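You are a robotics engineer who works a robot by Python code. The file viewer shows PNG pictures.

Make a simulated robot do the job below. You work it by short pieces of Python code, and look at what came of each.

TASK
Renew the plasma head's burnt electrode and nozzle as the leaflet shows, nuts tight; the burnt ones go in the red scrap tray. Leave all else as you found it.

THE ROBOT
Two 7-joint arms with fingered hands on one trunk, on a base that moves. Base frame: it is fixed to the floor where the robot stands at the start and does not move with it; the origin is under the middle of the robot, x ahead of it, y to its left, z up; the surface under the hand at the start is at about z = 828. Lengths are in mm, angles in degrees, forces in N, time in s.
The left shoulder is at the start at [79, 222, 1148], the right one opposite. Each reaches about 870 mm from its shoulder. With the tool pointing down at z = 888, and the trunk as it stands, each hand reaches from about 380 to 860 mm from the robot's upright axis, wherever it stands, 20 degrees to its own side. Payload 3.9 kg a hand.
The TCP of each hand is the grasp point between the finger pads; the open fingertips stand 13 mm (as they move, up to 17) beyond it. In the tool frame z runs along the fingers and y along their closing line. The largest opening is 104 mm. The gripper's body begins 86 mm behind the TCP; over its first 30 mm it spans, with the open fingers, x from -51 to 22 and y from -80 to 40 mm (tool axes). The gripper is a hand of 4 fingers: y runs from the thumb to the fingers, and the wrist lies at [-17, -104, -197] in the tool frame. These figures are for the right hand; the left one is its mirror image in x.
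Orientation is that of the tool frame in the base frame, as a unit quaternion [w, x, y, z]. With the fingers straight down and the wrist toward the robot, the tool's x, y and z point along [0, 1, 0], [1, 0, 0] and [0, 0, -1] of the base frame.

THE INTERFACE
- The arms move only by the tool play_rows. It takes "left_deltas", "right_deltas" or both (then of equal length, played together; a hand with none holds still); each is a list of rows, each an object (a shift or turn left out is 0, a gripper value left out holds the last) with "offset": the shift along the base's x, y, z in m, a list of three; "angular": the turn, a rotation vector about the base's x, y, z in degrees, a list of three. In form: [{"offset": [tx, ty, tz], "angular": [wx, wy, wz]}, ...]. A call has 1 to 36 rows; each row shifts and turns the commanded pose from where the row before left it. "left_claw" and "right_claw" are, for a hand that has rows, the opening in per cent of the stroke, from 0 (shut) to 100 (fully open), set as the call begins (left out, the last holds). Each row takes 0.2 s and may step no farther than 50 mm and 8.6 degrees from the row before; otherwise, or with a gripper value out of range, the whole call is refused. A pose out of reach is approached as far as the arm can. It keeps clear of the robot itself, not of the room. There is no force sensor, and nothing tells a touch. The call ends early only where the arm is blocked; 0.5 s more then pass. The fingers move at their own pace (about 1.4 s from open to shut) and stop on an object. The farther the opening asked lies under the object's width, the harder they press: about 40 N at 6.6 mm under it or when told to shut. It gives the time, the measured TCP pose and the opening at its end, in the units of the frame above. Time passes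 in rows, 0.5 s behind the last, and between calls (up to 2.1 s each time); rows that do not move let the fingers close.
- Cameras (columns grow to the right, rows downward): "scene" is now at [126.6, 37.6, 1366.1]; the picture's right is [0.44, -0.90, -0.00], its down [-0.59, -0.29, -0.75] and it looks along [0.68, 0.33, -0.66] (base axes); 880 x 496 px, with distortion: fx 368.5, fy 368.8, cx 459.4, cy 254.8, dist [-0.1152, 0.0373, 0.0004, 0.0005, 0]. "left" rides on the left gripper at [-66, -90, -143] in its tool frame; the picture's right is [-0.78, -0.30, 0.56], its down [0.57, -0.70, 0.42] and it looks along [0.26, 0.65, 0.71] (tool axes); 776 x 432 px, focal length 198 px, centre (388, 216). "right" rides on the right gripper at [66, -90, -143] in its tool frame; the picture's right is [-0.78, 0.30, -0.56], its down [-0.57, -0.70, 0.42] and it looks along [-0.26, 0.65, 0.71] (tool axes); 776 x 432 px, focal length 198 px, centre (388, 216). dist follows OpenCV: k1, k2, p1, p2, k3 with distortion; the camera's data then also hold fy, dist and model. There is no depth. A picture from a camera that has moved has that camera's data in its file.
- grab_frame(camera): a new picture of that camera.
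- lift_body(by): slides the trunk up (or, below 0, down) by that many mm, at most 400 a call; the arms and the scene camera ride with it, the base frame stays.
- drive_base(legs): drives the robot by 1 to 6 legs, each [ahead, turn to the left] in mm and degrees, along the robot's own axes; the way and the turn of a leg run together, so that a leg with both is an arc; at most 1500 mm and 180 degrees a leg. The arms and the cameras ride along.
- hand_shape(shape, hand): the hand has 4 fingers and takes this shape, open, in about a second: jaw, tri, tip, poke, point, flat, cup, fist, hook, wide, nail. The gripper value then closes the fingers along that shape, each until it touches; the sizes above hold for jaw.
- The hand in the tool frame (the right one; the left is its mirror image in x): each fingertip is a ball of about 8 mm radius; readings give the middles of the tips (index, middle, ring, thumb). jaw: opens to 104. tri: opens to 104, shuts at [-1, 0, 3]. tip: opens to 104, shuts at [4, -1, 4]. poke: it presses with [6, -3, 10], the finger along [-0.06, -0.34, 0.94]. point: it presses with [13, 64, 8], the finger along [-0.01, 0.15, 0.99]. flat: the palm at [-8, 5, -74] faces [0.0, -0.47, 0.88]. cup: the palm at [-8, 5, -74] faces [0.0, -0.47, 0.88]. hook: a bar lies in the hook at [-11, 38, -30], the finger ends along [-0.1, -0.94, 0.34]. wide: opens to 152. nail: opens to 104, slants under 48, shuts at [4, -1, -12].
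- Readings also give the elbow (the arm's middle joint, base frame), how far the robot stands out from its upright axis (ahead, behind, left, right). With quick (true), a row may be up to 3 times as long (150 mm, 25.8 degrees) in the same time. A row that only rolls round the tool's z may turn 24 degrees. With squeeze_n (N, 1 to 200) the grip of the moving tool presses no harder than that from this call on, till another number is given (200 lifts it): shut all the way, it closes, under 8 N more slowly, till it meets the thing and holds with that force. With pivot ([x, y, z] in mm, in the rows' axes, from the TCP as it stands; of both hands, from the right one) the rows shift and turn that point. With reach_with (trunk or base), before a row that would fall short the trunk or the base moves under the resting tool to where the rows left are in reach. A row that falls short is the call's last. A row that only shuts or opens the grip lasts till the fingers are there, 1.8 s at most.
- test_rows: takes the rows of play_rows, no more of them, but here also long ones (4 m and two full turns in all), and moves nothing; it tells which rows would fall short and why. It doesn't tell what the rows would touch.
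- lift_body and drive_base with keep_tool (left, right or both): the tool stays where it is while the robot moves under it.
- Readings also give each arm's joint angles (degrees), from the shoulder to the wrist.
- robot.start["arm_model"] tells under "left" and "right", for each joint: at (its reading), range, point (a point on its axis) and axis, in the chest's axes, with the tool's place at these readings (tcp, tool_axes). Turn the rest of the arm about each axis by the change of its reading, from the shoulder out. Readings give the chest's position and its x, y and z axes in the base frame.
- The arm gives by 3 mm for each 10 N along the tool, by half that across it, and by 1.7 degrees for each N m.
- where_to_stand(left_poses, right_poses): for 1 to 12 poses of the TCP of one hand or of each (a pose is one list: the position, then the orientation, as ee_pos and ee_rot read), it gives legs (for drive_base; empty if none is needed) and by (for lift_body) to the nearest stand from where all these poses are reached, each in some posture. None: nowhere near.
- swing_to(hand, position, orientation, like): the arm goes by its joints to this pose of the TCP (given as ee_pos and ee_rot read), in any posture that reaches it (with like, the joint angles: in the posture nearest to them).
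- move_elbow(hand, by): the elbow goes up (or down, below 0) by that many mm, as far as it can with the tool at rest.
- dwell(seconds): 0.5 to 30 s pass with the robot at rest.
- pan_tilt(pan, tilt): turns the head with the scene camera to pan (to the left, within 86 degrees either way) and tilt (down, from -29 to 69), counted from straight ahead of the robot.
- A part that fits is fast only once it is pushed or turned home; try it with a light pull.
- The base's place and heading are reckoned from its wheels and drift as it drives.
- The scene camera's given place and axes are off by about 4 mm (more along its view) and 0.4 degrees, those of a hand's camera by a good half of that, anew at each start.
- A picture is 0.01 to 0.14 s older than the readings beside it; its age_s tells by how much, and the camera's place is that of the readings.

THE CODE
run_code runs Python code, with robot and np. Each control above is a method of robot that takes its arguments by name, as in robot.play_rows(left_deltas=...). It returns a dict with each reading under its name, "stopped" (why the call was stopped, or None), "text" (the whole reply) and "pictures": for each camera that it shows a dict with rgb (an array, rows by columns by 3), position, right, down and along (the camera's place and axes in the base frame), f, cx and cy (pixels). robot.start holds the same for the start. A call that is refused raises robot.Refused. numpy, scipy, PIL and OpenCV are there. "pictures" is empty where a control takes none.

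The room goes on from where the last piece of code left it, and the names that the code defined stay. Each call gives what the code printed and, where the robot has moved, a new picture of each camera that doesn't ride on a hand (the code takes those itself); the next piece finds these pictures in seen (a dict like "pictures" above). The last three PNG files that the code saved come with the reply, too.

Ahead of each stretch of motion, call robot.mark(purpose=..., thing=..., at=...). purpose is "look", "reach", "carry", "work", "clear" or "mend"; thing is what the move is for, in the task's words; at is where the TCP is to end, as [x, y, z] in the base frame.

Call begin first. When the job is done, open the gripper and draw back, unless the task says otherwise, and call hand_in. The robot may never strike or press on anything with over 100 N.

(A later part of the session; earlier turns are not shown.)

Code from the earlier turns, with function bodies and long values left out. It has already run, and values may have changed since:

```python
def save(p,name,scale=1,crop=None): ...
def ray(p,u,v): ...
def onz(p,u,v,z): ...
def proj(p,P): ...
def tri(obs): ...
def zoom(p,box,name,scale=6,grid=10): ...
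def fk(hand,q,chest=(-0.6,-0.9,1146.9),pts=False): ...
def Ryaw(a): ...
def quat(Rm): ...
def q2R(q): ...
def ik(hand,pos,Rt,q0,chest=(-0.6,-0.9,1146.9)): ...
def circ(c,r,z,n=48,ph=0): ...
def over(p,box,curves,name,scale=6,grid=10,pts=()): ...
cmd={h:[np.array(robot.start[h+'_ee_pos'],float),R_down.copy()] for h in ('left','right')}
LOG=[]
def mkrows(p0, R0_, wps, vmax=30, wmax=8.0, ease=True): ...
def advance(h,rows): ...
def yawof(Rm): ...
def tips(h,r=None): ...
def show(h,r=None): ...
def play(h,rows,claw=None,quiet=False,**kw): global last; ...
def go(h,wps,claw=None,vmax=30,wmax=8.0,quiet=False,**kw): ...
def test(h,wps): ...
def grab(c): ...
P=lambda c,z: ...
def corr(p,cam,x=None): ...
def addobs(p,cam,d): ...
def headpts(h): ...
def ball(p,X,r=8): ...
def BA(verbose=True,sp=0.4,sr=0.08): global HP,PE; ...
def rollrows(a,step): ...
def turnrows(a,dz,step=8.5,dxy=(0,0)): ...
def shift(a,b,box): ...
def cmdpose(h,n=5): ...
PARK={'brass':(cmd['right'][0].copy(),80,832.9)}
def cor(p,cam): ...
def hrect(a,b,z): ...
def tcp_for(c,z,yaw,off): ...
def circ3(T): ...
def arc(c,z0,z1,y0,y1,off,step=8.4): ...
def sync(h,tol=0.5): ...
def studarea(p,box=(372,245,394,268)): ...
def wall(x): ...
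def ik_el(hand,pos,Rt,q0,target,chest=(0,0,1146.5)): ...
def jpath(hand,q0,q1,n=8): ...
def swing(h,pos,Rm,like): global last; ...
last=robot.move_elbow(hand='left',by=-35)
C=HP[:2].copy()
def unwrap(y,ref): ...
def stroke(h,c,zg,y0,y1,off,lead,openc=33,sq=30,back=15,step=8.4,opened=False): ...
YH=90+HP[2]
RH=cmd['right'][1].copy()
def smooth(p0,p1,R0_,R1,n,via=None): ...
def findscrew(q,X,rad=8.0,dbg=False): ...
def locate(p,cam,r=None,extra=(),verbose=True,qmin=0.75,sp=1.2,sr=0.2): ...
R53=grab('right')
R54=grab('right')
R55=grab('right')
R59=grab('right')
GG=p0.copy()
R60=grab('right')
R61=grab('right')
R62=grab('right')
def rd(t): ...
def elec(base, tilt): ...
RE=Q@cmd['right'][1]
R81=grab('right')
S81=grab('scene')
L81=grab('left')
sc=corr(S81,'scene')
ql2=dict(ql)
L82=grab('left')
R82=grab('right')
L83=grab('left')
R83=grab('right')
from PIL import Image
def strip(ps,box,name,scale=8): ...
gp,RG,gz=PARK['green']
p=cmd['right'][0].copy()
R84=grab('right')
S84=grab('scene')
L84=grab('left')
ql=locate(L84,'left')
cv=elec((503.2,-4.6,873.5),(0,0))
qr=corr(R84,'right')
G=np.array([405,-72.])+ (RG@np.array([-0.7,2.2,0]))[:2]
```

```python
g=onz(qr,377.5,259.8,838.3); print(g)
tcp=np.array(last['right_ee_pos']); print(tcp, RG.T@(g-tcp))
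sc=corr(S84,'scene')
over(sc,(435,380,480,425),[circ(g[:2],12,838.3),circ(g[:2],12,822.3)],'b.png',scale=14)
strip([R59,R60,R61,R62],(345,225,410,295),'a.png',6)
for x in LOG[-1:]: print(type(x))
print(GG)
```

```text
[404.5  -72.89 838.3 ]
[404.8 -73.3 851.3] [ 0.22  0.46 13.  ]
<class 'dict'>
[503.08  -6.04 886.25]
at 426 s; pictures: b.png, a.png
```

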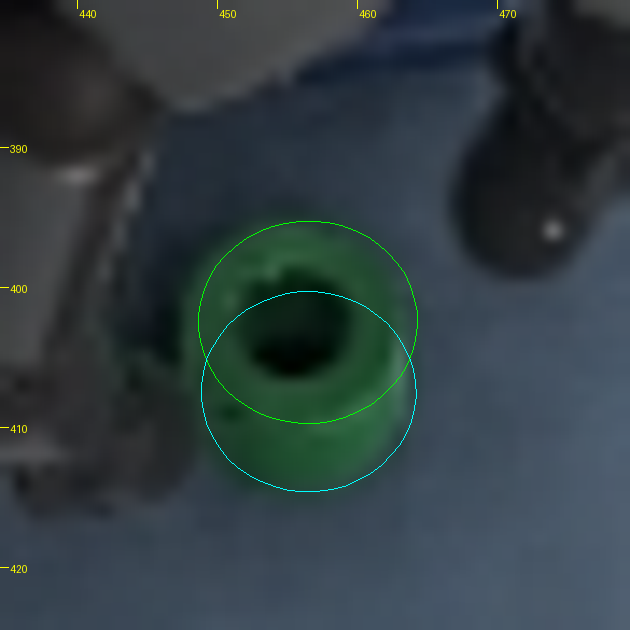

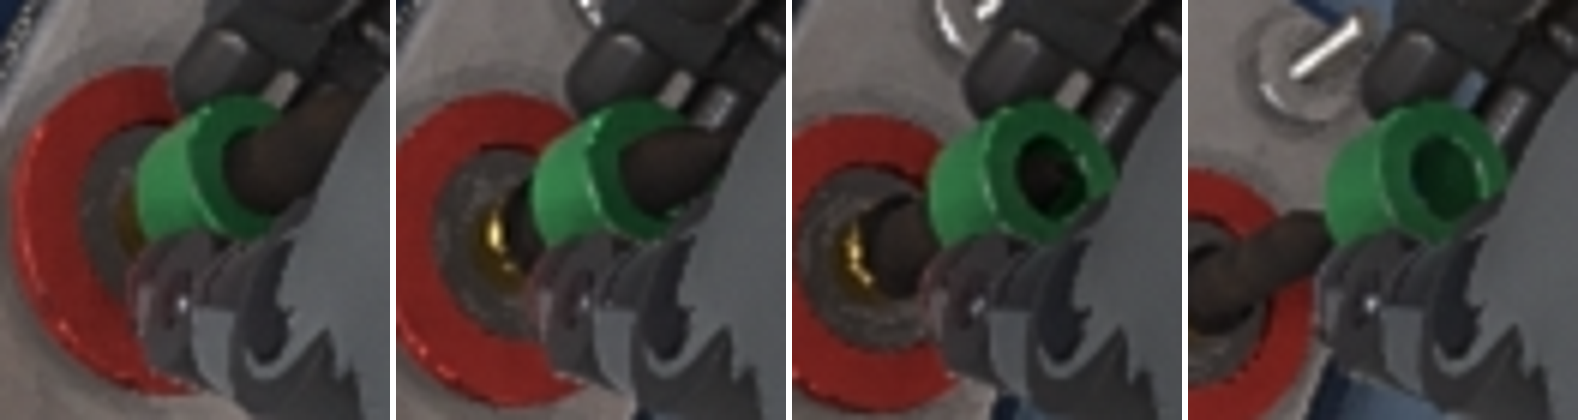

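```python
tg=np.array([404.4,-72.8,833.2])
robot.mark(purpose='reach',thing='green ring',at=[float(x) for x in tg])
r=go('right',[(tg+[0,0,4],RG,8),(tg,RG,4)])
r=play('right',[{},{}],claw=0,squeeze_n=15)
R85=grab('right')
strip([R62,R85],(345,225,410,295),'a.png',8)
```

```text
right t 427.1 pos [403.3, -72.6, 834.6] err [-1.1  0.2  1.4] yaw 99.4 rerr [ 0.08  0.35 -0.6 ] w 33.2 stop None
   tips [[9.2, 23.6, 4.8], [-10.8, 24.5, 4.2], [-29.3, -7.0, -54.2], [0.1, -25.0, 3.1]] q [98.0, 68.4, -113.1, 128.3, 122.2, -26.6, -50.9] chestz 1145.3
right t 428.8 pos [403.2, -72.5, 834.7] err [-1.2  0.3  1.5] yaw 99.4 rerr [-0.04  0.46 -0.6 ] w 15.6 stop None
   tips [[7.9, 15.0, 4.3], [-10.5, 15.9, 4.0], [-29.9, -7.0, -60.7], [0.5, -16.8, 3.5]] q [98.0, 68.4, -113.1, 128.4, 122.2, -26.6, -50.9] chestz 1145.3
at 429 s; pictures: scene, a.png
```

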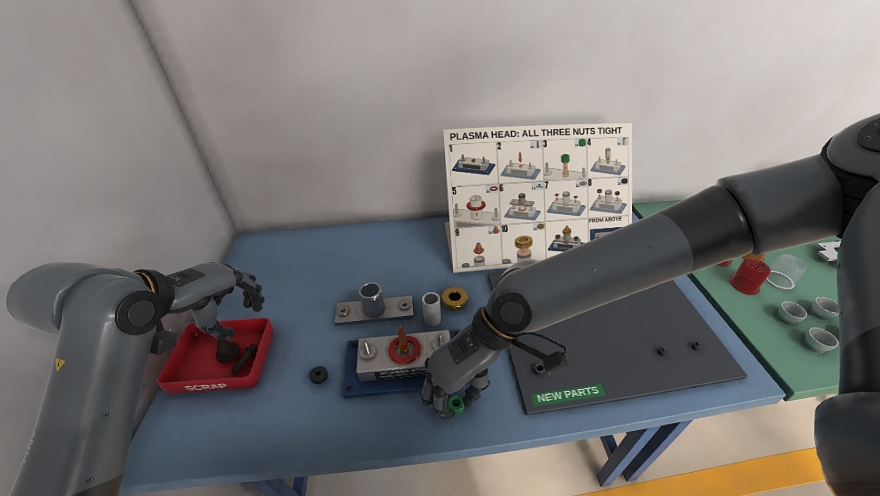

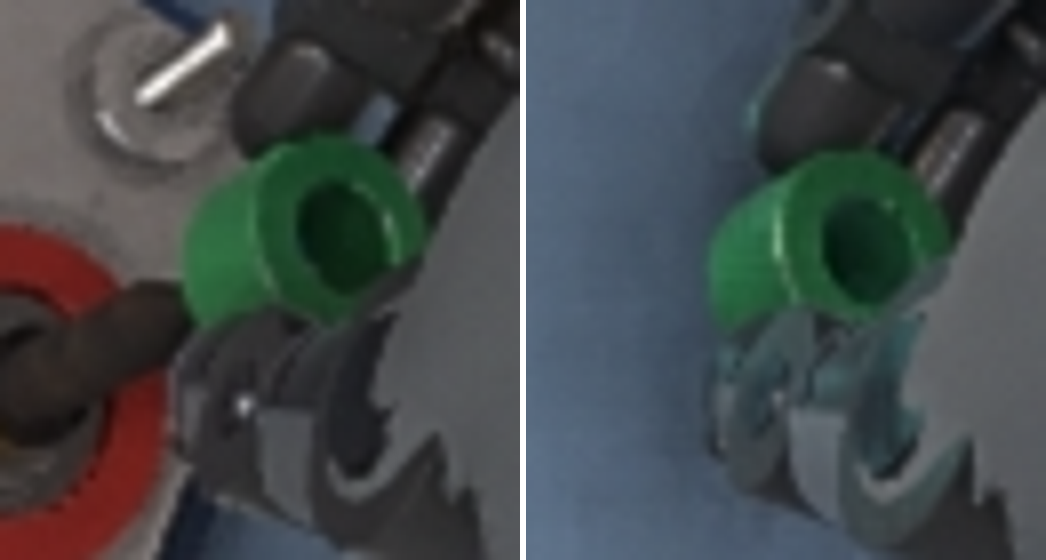

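```python
q85=corr(R85,'right'); t85=np.array(last['right_ee_pos'])
g=onz(q85,387.3,254.8,838.3); OG=RG.T@(g-t85); print(OG)
tg=tcp_for(C,938.5,YH,OG[:2])
robot.mark(purpose='carry',thing='green ring',at=[float(x) for x in tg])
p=cmd['right'][0].copy()
r=go('right',[(p+[0,0,20],RG,10),(np.array([420,-60,915.]),Ryaw(97),30),(np.array([470,-25,948.]),Ryaw(89),28),(tg+[-3,-1,7],RH,18),(tg,RH,6)])
R86=grab('right'); S86=grab('scene'); L86=grab('left')
qr=locate(R86,'right'); ql=locate(L86,'left'); sc=corr(S86,'scene')
gc=qr['tcp']+qr['R']@OG; print(gc)
cv=[circ(C,12,gc[2]),circ(C,6.5,gc[2]),circ(C,12,gc[2]-16),circ(C,1,922)]
over(qr,(350,225,420,295),cv,'a.png',scale=12)
over(ql,(530,0,620,100),cv,'c.png',scale=9)
over(sc,(380,300,425,355),cv,'b.png',scale=15)
```

```text
[-1.4   1.36 -3.6 ]
right t 431.6 pos [502.1, -5.7, 938.0] err [ 0.4   0.15 -0.5 ] yaw 84.8 rerr [ 0.35  0.22 -0.68] w 15.6 stop None
   tips [[7.9, 15.0, 4.3], [-10.5, 15.9, 4.0], [-30.7, -4.8, -63.7], [0.5, -16.8, 3.5]] q [109.0, 59.4, -106.4, 114.4, 129.1, -31.1, -32.2] chestz 1145.5
right ['scrFL', 'scrFR', 'scrBR'] corr [-0.62 -0.33 -0.81  0.01  0.04 -0.04] sd [0.39 0.35 0.5 ] res 0.13 tcp [501.48  -6.03 937.19] yaw 84.80
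left ['scrFL', 'scrBL'] corr [ 0.31  0.14  1.05 -0.07  0.07  0.19] sd [0.55 0.62 0.81] res 0.19 tcp [559.51 244.84 936.15] yaw -33.28
[503.01  -4.83 940.79]
at 432 s; pictures: scene, a.png, c.png, b.png
```

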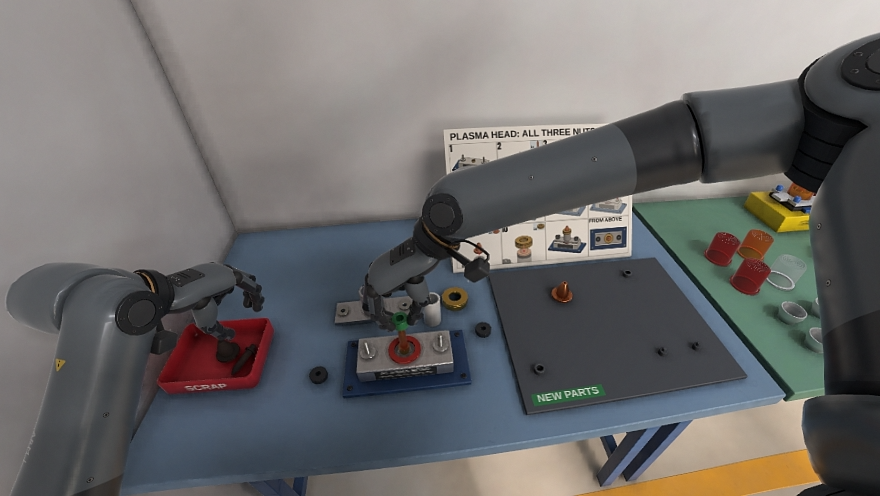

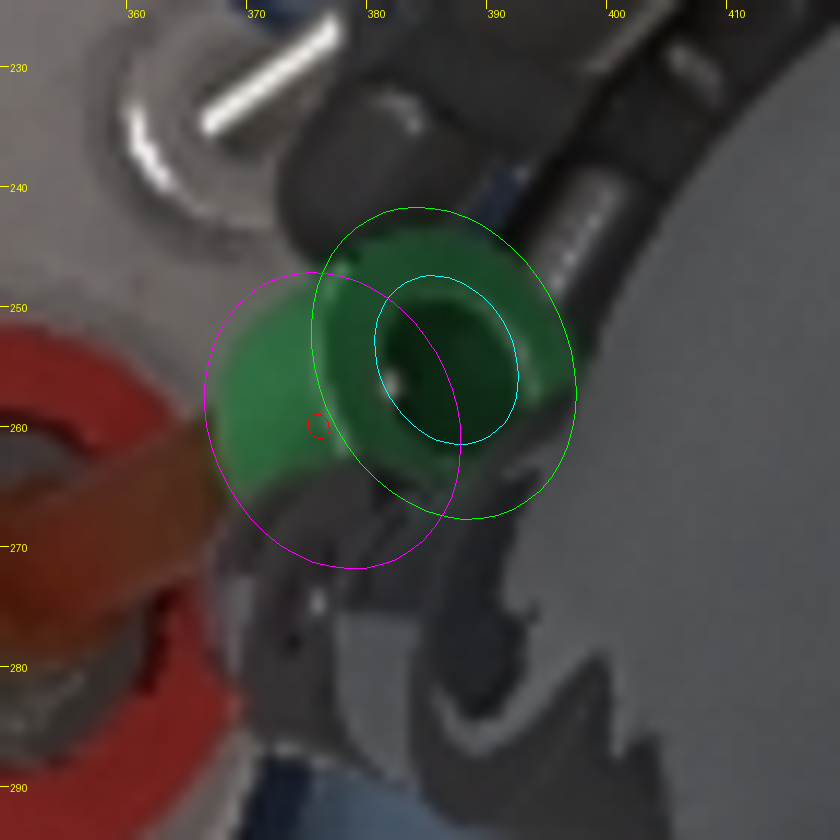

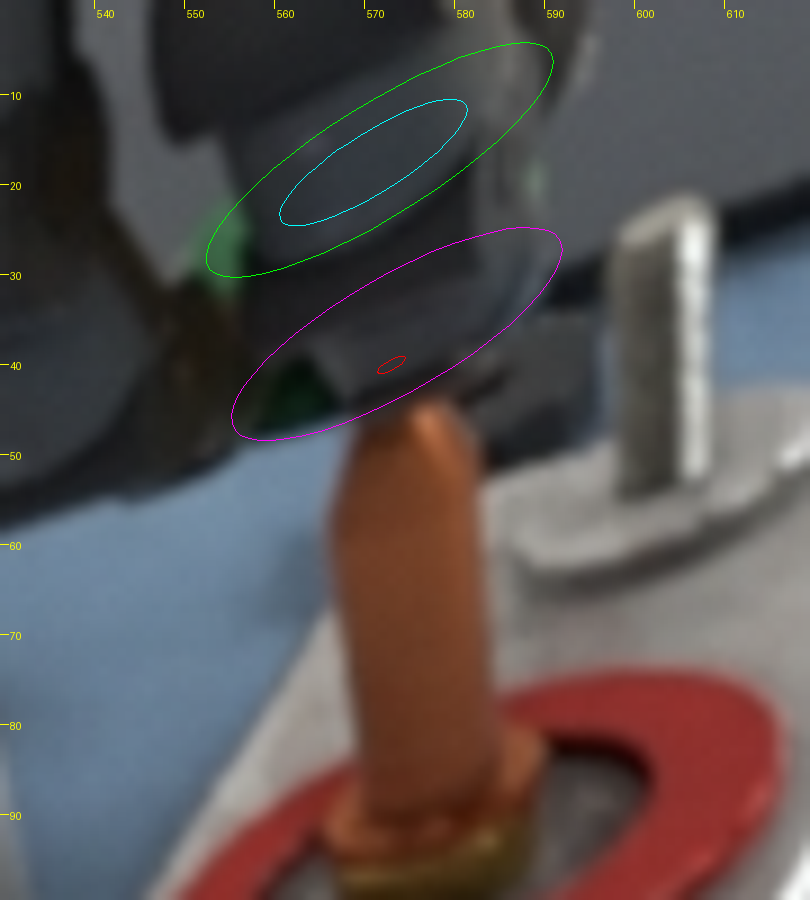

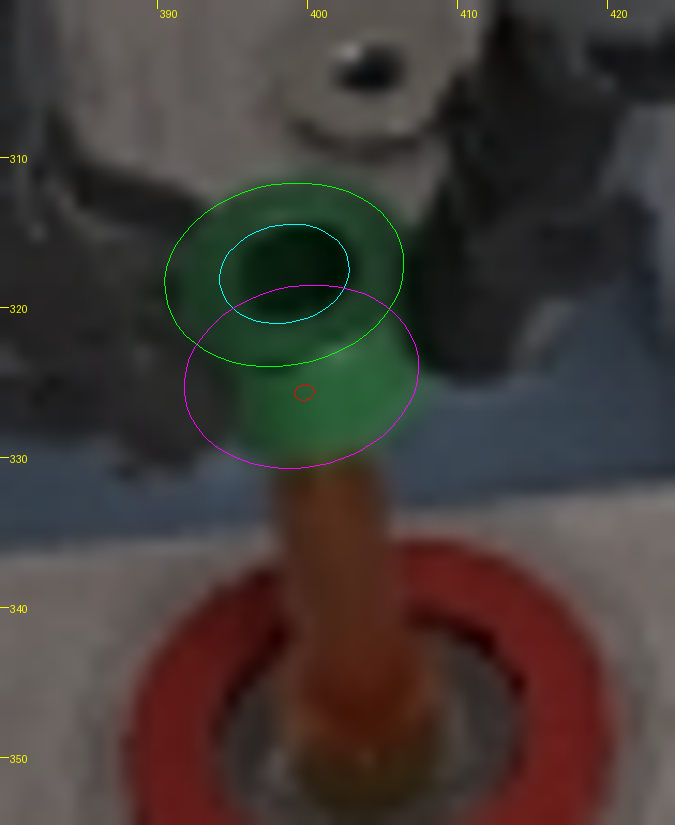

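```python
p=cmd['right'][0].copy()
tg=p+[-0.5,0.7,0]; tg[2]=885.0
robot.mark(purpose='carry',thing='green ring',at=[float(x) for x in tg])
r=go('right',[(np.array([tg[0],tg[1],934]),RH,4),(np.array([tg[0],tg[1],914]),RH,4),(np.array([tg[0],tg[1],891]),RH,6),(tg,RH,3)])
R87=grab('right'); S87=grab('scene'); L87=grab('left')
qr=locate(R87,'right'); ql=locate(L87,'left'); sc=corr(S87,'scene')
gc=qr['tcp']+qr['R']@OG; print(gc)
cv=[circ(C,12,889.5),circ(C,12,873.5),circ(C,1,922)]
strip([R59,R87],(345,225,410,295),'a.png',8)
over(ql,(530,20,620,120),cv,'c.png',scale=9)
over(sc,(380,310,425,365),cv,'b.png',scale=15)
```

```text
right t 434.5 pos [501.1, -4.3, 886.8] err [-0.1   0.85  1.8 ] yaw 85.0 rerr [ 0.23 -0.01 -0.57] w 15.7 stop None
   tips [[7.9, 15.0, 4.3], [-10.5, 15.9, 4.0], [-30.7, -4.8, -63.7], [0.5, -16.8, 3.5]] q [105.1, 55.3, -109.9, 112.9, 125.7, -25.0, -32.9] chestz 1146.3
right ['scrFL', 'scrFR', 'scrBR'] corr [ 0.32  0.53 -0.48 -0.01 -0.02 -0.07] sd [0.25 0.2  0.38] res 0.06 tcp [501.42  -3.77 886.32] yaw 84.88
left ['scrFL', 'scrBL'] corr [ 0.28 -0.06  0.83 -0.06  0.08  0.18] sd [0.55 0.62 0.81] res 0.19 tcp [558.18 244.74 935.53] yaw -33.29
[502.93  -2.56 889.93]
at 434 s; pictures: scene, a.png, c.png, b.png
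```

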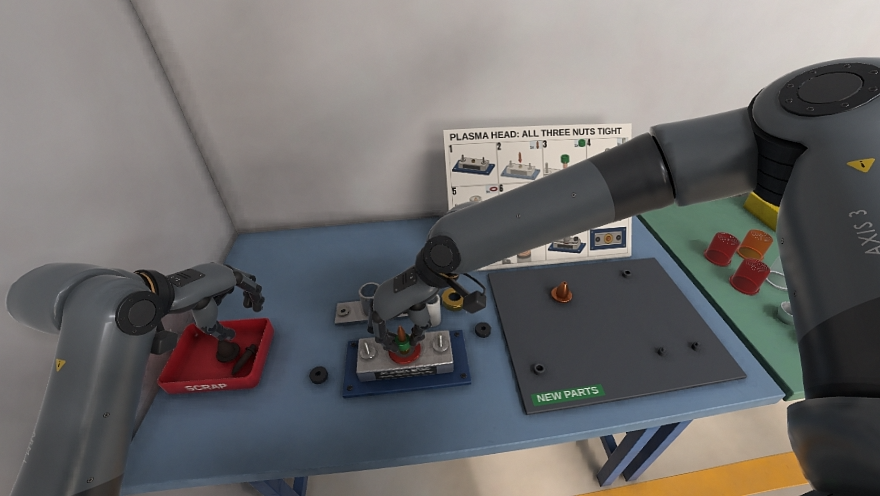

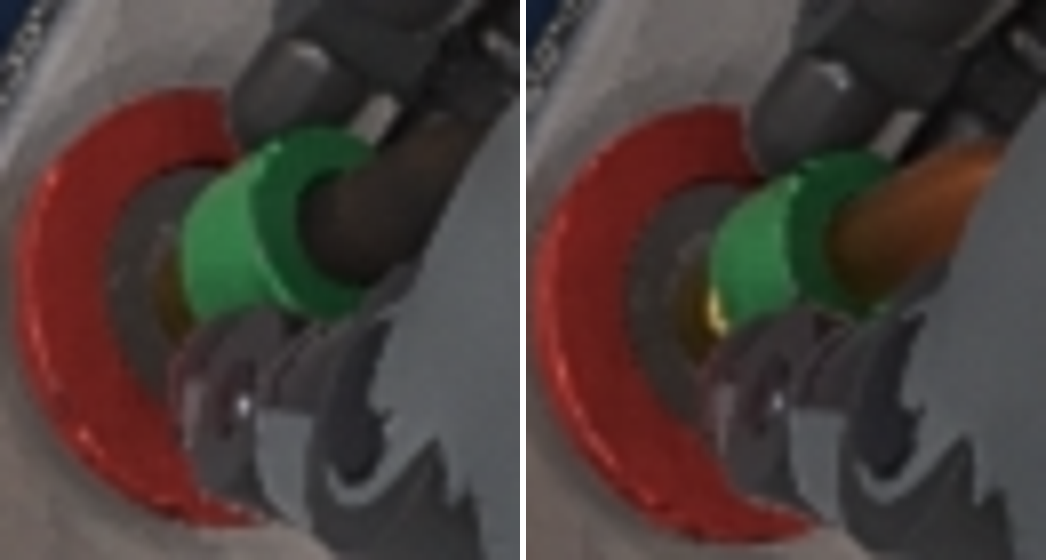

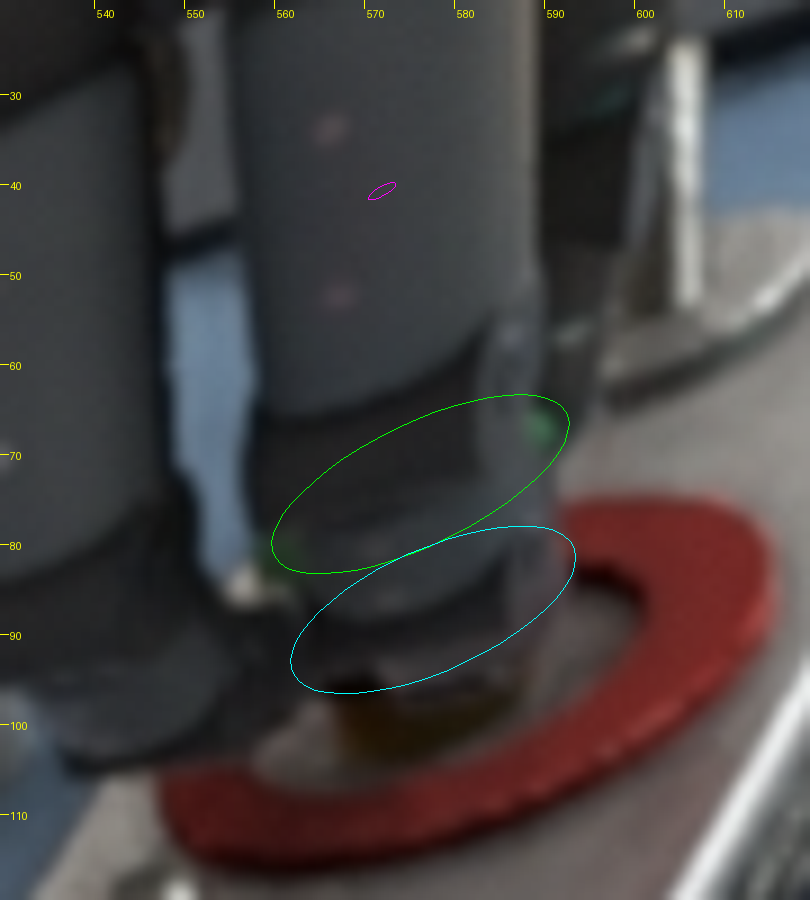

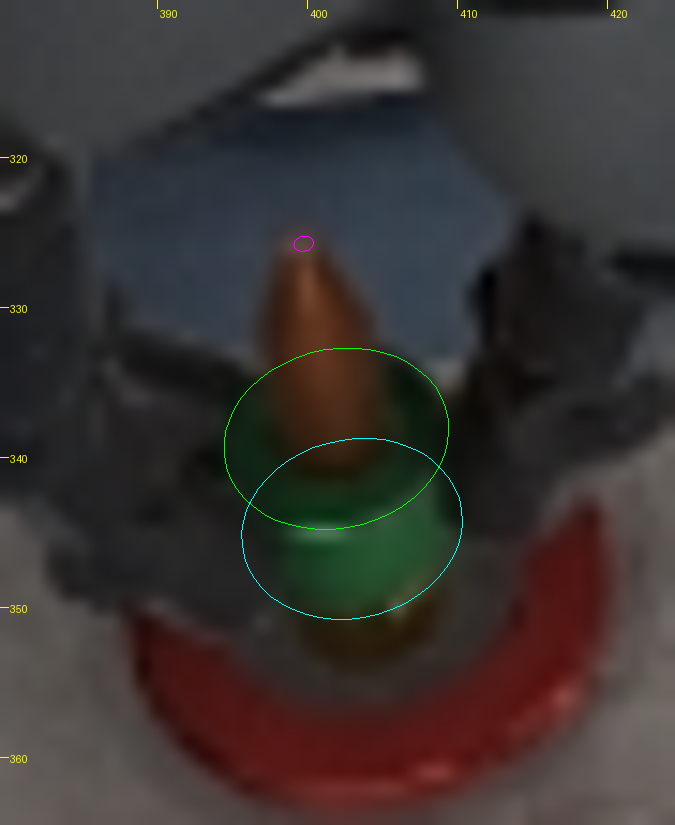

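```python
p=cmd['right'][0].copy()
robot.mark(purpose='clear',thing='green ring',at=[float(p[0]),float(p[1]),940.])
r=play('right',[{},{}],claw=32,quiet=True)
robot.mark(purpose='reach',thing='white sleeve',at=[592.,-66.,872.5])
r=go('right',[(p+[0,0,25],RH,14),(np.array([503,-6,942.]),RH,20),(np.array([560,-45,935.]),RH,30),(np.array([592,-66,912.]),RH,22),(np.array([592,-66,897.]),RH,10)],claw=42)
R88=grab('right'); S88=grab('scene'); L88=grab('left')
ql=locate(L88,'left')
over(ql,(530,20,620,120),[circ(C,12,889.5),circ(C,12,873.5),circ(C,1,922)],'c.png',scale=9)
qr=locate(R88,'right')
SV=np.array([592.5,-65.3])
over(qr,(320,210,430,310),[circ(SV,16,880.5),circ(SV,16,822.3)],'a.png',scale=8)
strip([R53,R54,R55],(325,220,415,305),'b.png',6)
```

```text
right t 438.7 pos [591.4, -66.0, 897.1] err [-0.6  0.   0.1] yaw 85.0 rerr [-0.1   0.35 -0.57] w 43.0 stop None
   tips [[9.3, 29.5, 4.0], [-10.7, 29.1, 4.4], [-29.5, -7.9, -54.6], [-0.5, -30.2, 2.5]] q [94.5, 55.5, -98.2, 91.4, 134.3, -43.5, -51.4] chestz 1146.2
left ['scrFL', 'scrBL'] corr [ 0.5  -0.6   0.19 -0.04  0.06  0.14] sd [0.54 0.61 0.81] res 0.15 tcp [559.9  244.7  934.09] yaw -33.33
right ['scrFR', 'scrBR'] corr [ 0.64 -0.07  0.35 -0.01  0.01 -0.02] sd [0.29 0.38 0.68] res 0.06 tcp [592.04 -66.07 897.45] yaw 84.94
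at 439 s; pictures: scene, c.png, a.png, b.png
```

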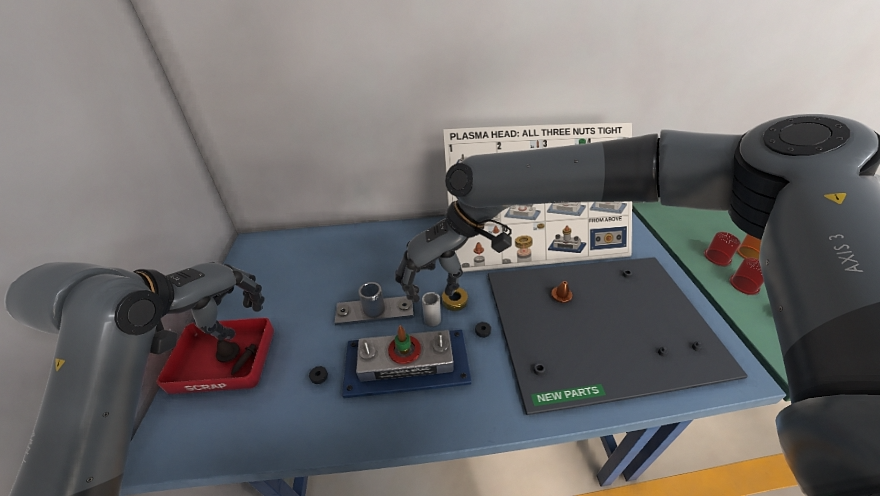

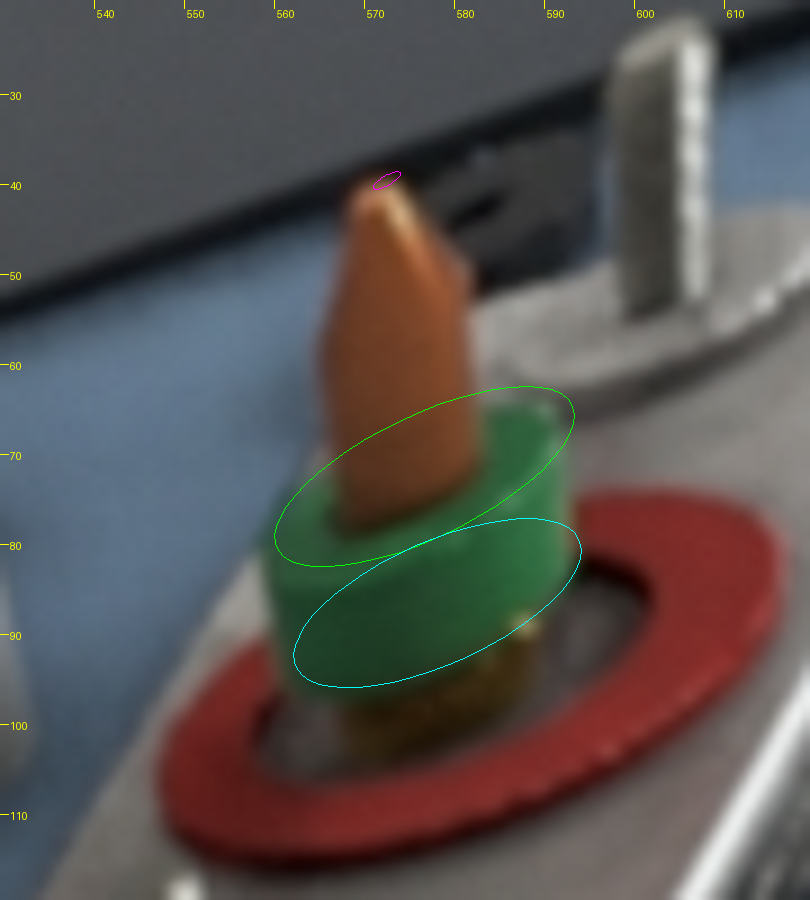

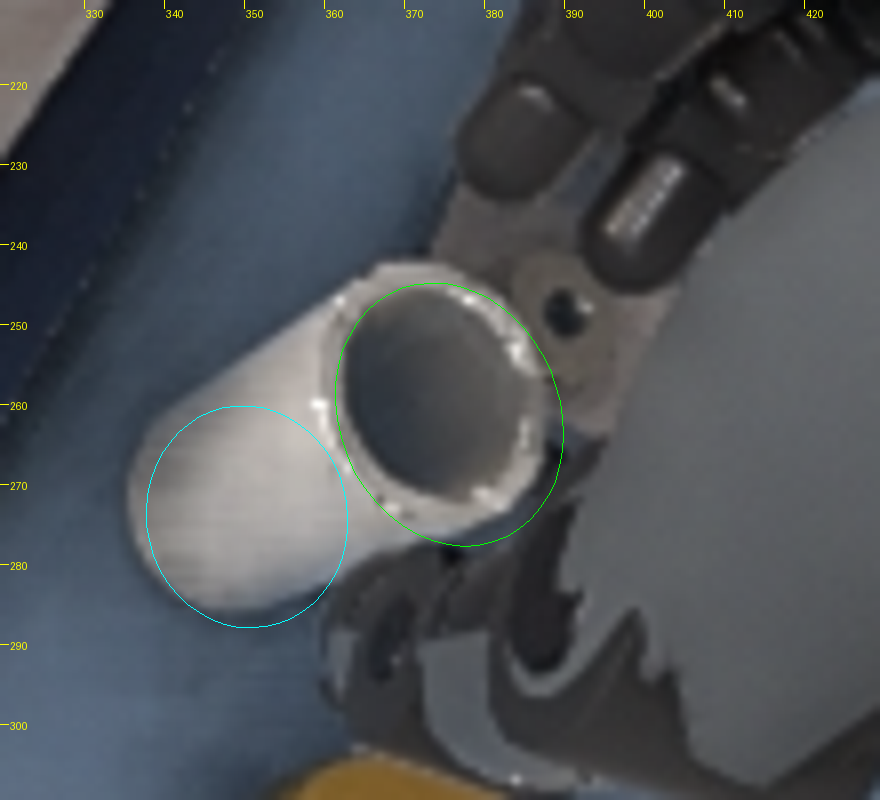

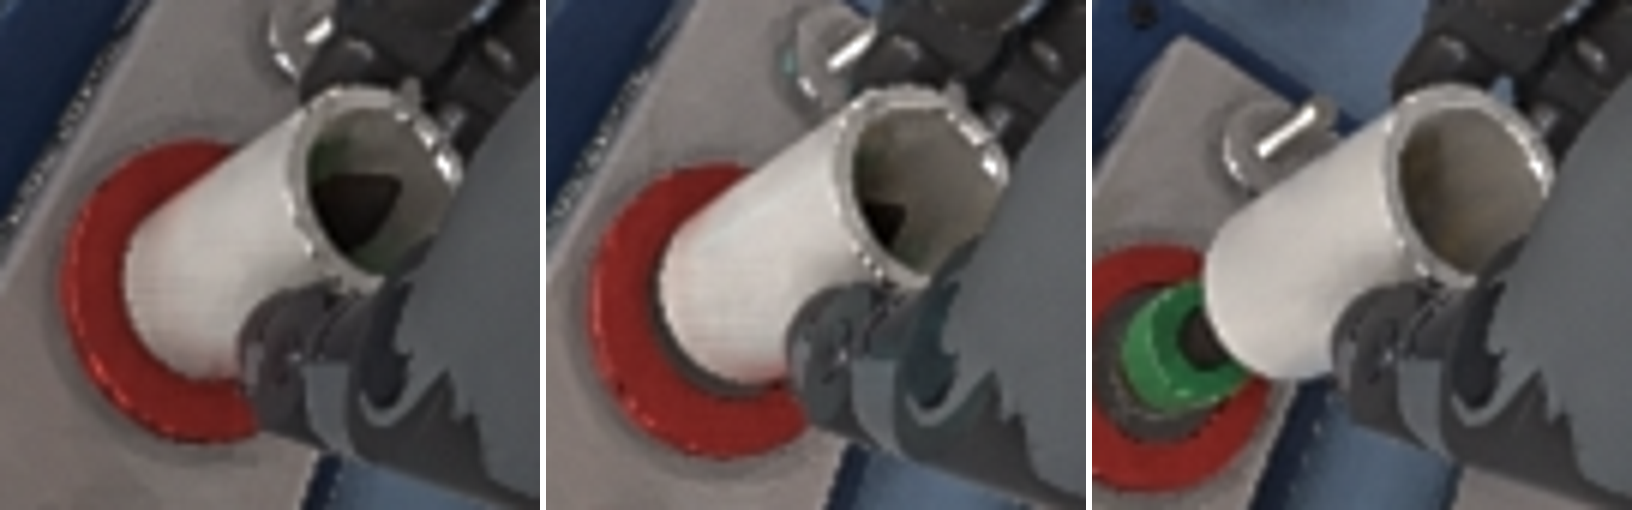

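```python
g=onz(qr,373.2,258.7,880.5); print(g)
SV=g[:2]
over(qr,(320,210,430,310),[circ(SV,16,880.5),circ(SV,13,880.5),circ(SV,16,822.3)],'a.png',scale=8)
q53=locate(R53,'right'); print(q53['R'].T@(P(C,919)-q53['tcp']))
over(q53,(320,210,430,310),[circ(C,16,919),circ(C,13,919),circ(C,16,864)],'b.png',scale=8)
sc=corr(S88,'scene')
over(sc,(405,280,460,335),[circ(SV,16,880.5),circ(SV,13,880.5),circ(SV,16,822.3)],'c.png',scale=14)
```

```text
[588.77 -64.92 880.5 ]
right ['scrFL', 'scrFR', 'scrBR'] corr [-1.42  0.63 -0.28 -0.02  0.01  0.04] sd [0.27 0.25 0.53] res 0.06 tcp [589.98 -65.37 896.82] yaw 85.00
[ 91.88  52.92 -21.75]
at 439 s; pictures: a.png, b.png, c.png
```

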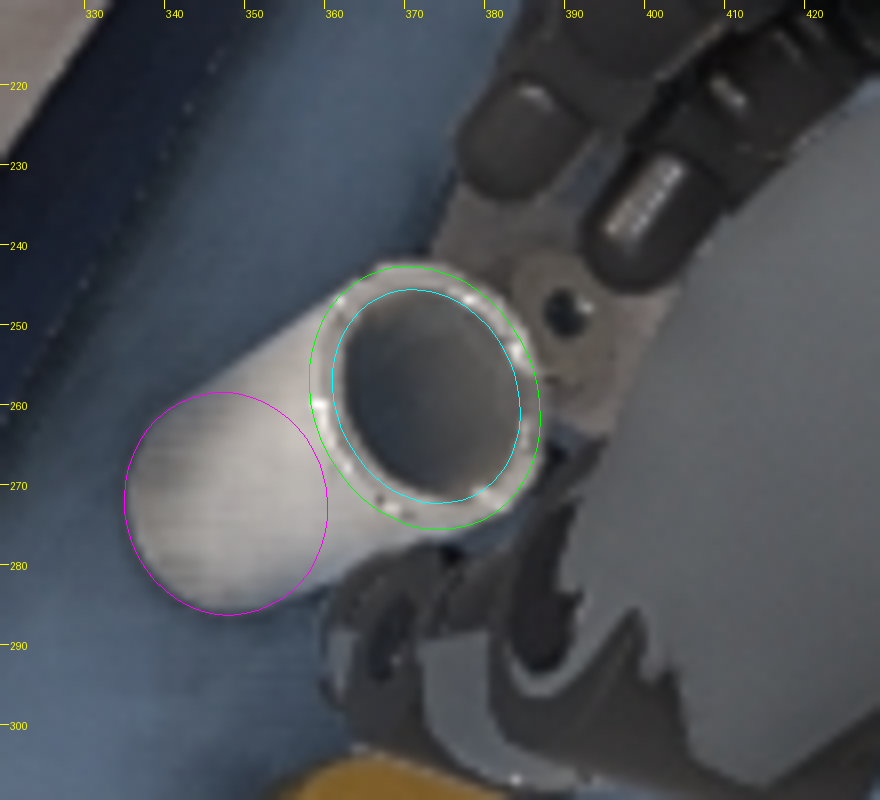

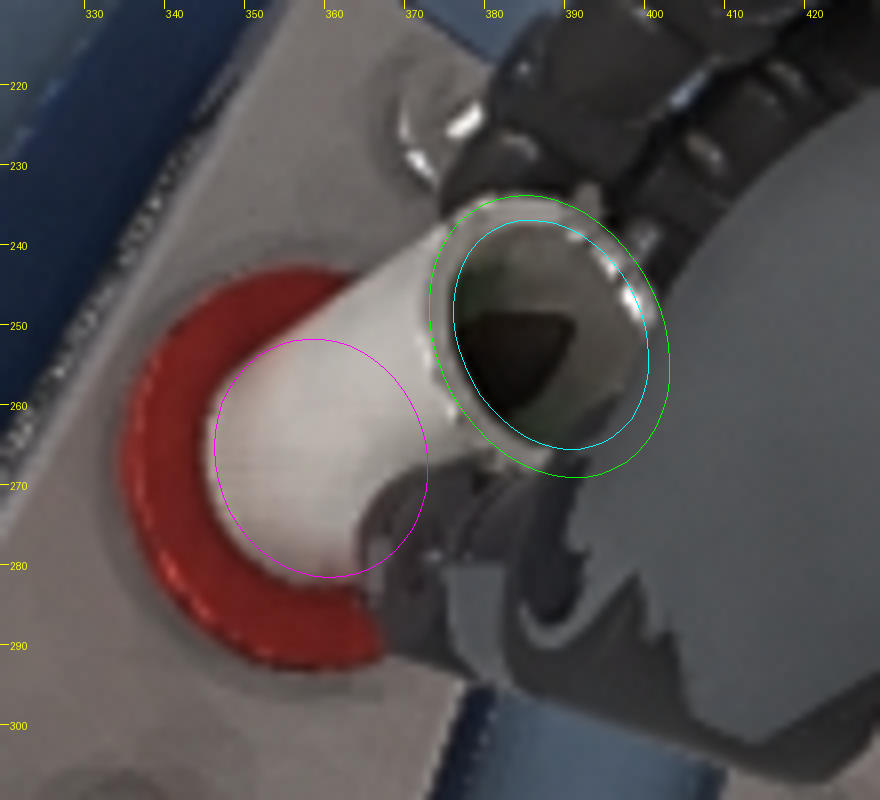

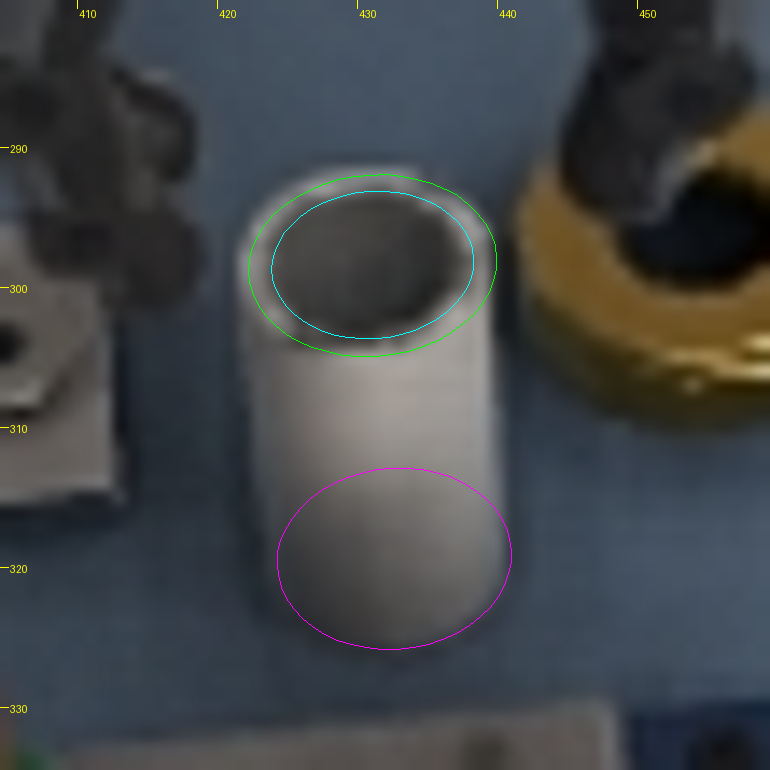

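```python
tg=np.array([589.0,-65.6,872.0])
robot.mark(purpose='reach',thing='white sleeve',at=[float(x) for x in tg])
r=go('right',[(tg+[0,0,14],RH,10),(tg,RH,7)])
R89a=grab('right')
r=play('right',[{},{}],claw=0,squeeze_n=18)
R89=grab('right'); qr=locate(R89,'right')
over(qr,(320,210,430,310),[circ(SV,16,880.5),circ(SV,13,880.5),circ(SV,16,822.3)],'a.png',scale=8)
strip([R53,R89a,R89],(325,220,415,305),'b.png',6)
```

```text
right t 439.8 pos [588.8, -65.4, 871.4] err [-0.2  0.2 -0.6] yaw 85.0 rerr [-0.1   0.35 -0.57] w 43.0 stop None
   tips [[9.3, 29.5, 4.0], [-10.7, 29.1, 4.4], [-29.5, -7.9, -54.6], [-0.5, -30.2, 2.5]] q [92.3, 54.0, -99.4, 90.9, 133.7, -40.9, -52.6] chestz 1147.5
right t 441.5 pos [588.7, -65.3, 871.8] err [-0.3  0.3 -0.2] yaw 85.0 rerr [-0.1   0.35 -0.57] w 25.8 stop None
   tips [[8.7, 20.6, 4.1], [-11.0, 20.3, 4.1], [-29.9, -7.2, -60.5], [0.2, -21.4, 3.8]] q [92.4, 54.0, -99.4, 90.9, 133.7, -40.8, -52.6] chestz 1147.5
right ['scrFR', 'scrBR'] corr [ 0.29 -0.94 -0.27 -0.02 -0.04  0.11] sd [0.22 0.32 0.6 ] res 0.06 tcp [588.99 -66.24 871.53] yaw 85.07
at 442 s; pictures: scene, a.png, b.png
```

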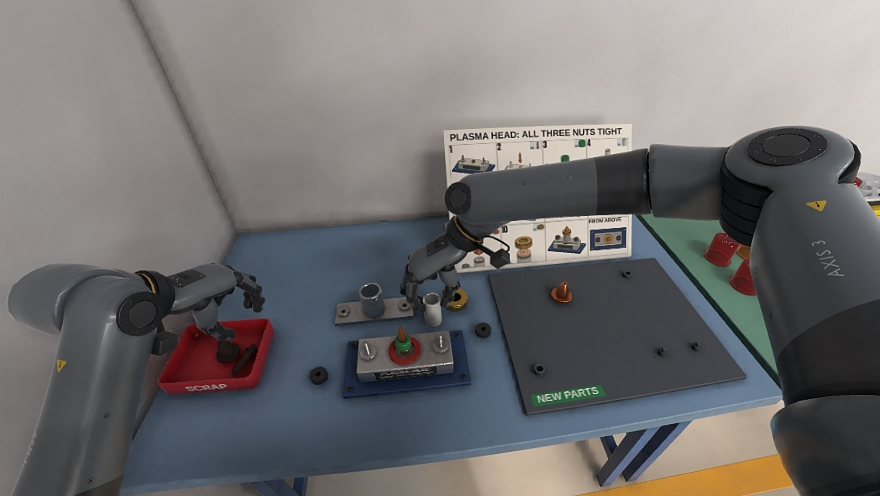

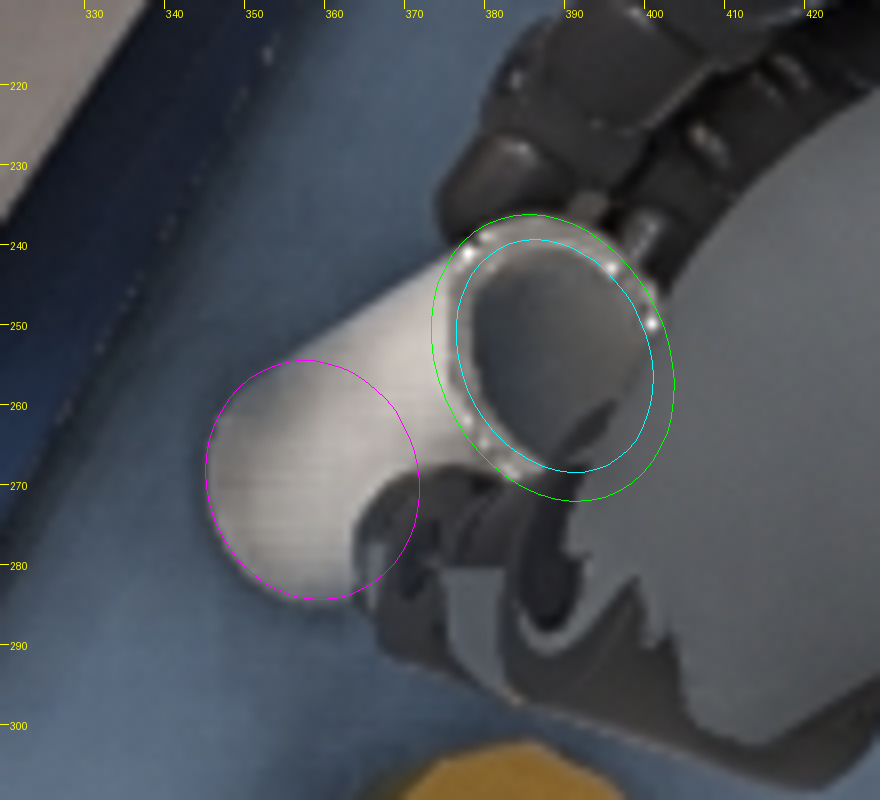

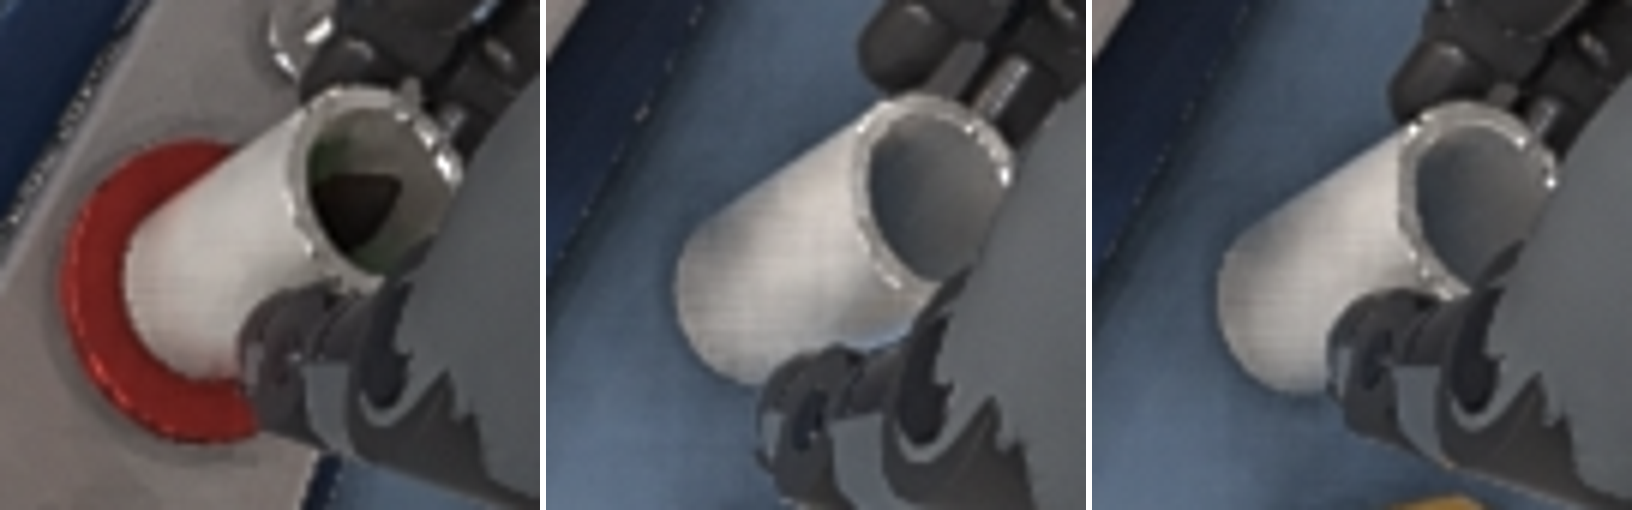

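```python
OS=np.array([-0.6,1.0])
tg=tcp_for(C,943.5,YH,OS)
robot.mark(purpose='carry',thing='white sleeve',at=[float(tg[0]),float(tg[1]),910.])
p=cmd['right'][0].copy()
r=go('right',[(p+[0,0,18],RH,9),(np.array([580,-60,945.]),RH,30),(np.array([545,-35,982.]),RH,28),(np.array([tg[0]+5,tg[1]-3,983.]),RH,22),(np.array([tg[0],tg[1],978.]),RH,6),(tg+[0,0,6],RH,10),(tg,RH,6)])
R90=grab('right'); S90=grab('scene'); L90=grab('left')
qr=locate(R90,'right'); ql=locate(L90,'left'); sc=corr(S90,'scene')
zb=qr['tcp'][2]-49.2
cv=[circ(C,16,zb),circ(C,16,zb+58.2),circ(C,12,889.5),circ(C,12,873.5),circ(C,16.7,864)]
over(qr,(325,225,415,305),cv,'a.png',scale=10)
over(ql,(530,10,620,120),cv,'c.png',scale=8)
over(sc,(375,295,430,370),cv,'b.png',scale=12)
```

```text
right t 445.1 pos [502.9, -5.2, 944.3] err [0.38 0.35 0.8 ] yaw 85.0 rerr [-0.1   0.35 -0.57] w 24.6 stop None
   tips [[8.7, 20.6, 4.1], [-11.0, 20.3, 4.1], [-29.7, -3.2, -64.3], [0.2, -21.4, 3.8]] q [108.6, 59.5, -105.2, 113.9, 128.4, -32.5, -31.5] chestz 1146.6
right ['scrFL', 'scrFR', 'scrBR'] corr [-0.32  0.1   0.19  0.05  0.04  0.12] sd [0.41 0.37 0.51] res 0.17 tcp [502.58  -5.1  944.49] yaw 85.08
left ['scrFL', 'scrBL'] corr [ 0.48 -0.44  0.56 -0.06  0.04  0.13] sd [0.54 0.62 0.81] res 0.10 tcp [559.88 244.96 934.46] yaw -33.35
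at 445 s; pictures: scene, a.png, c.png, b.png
```

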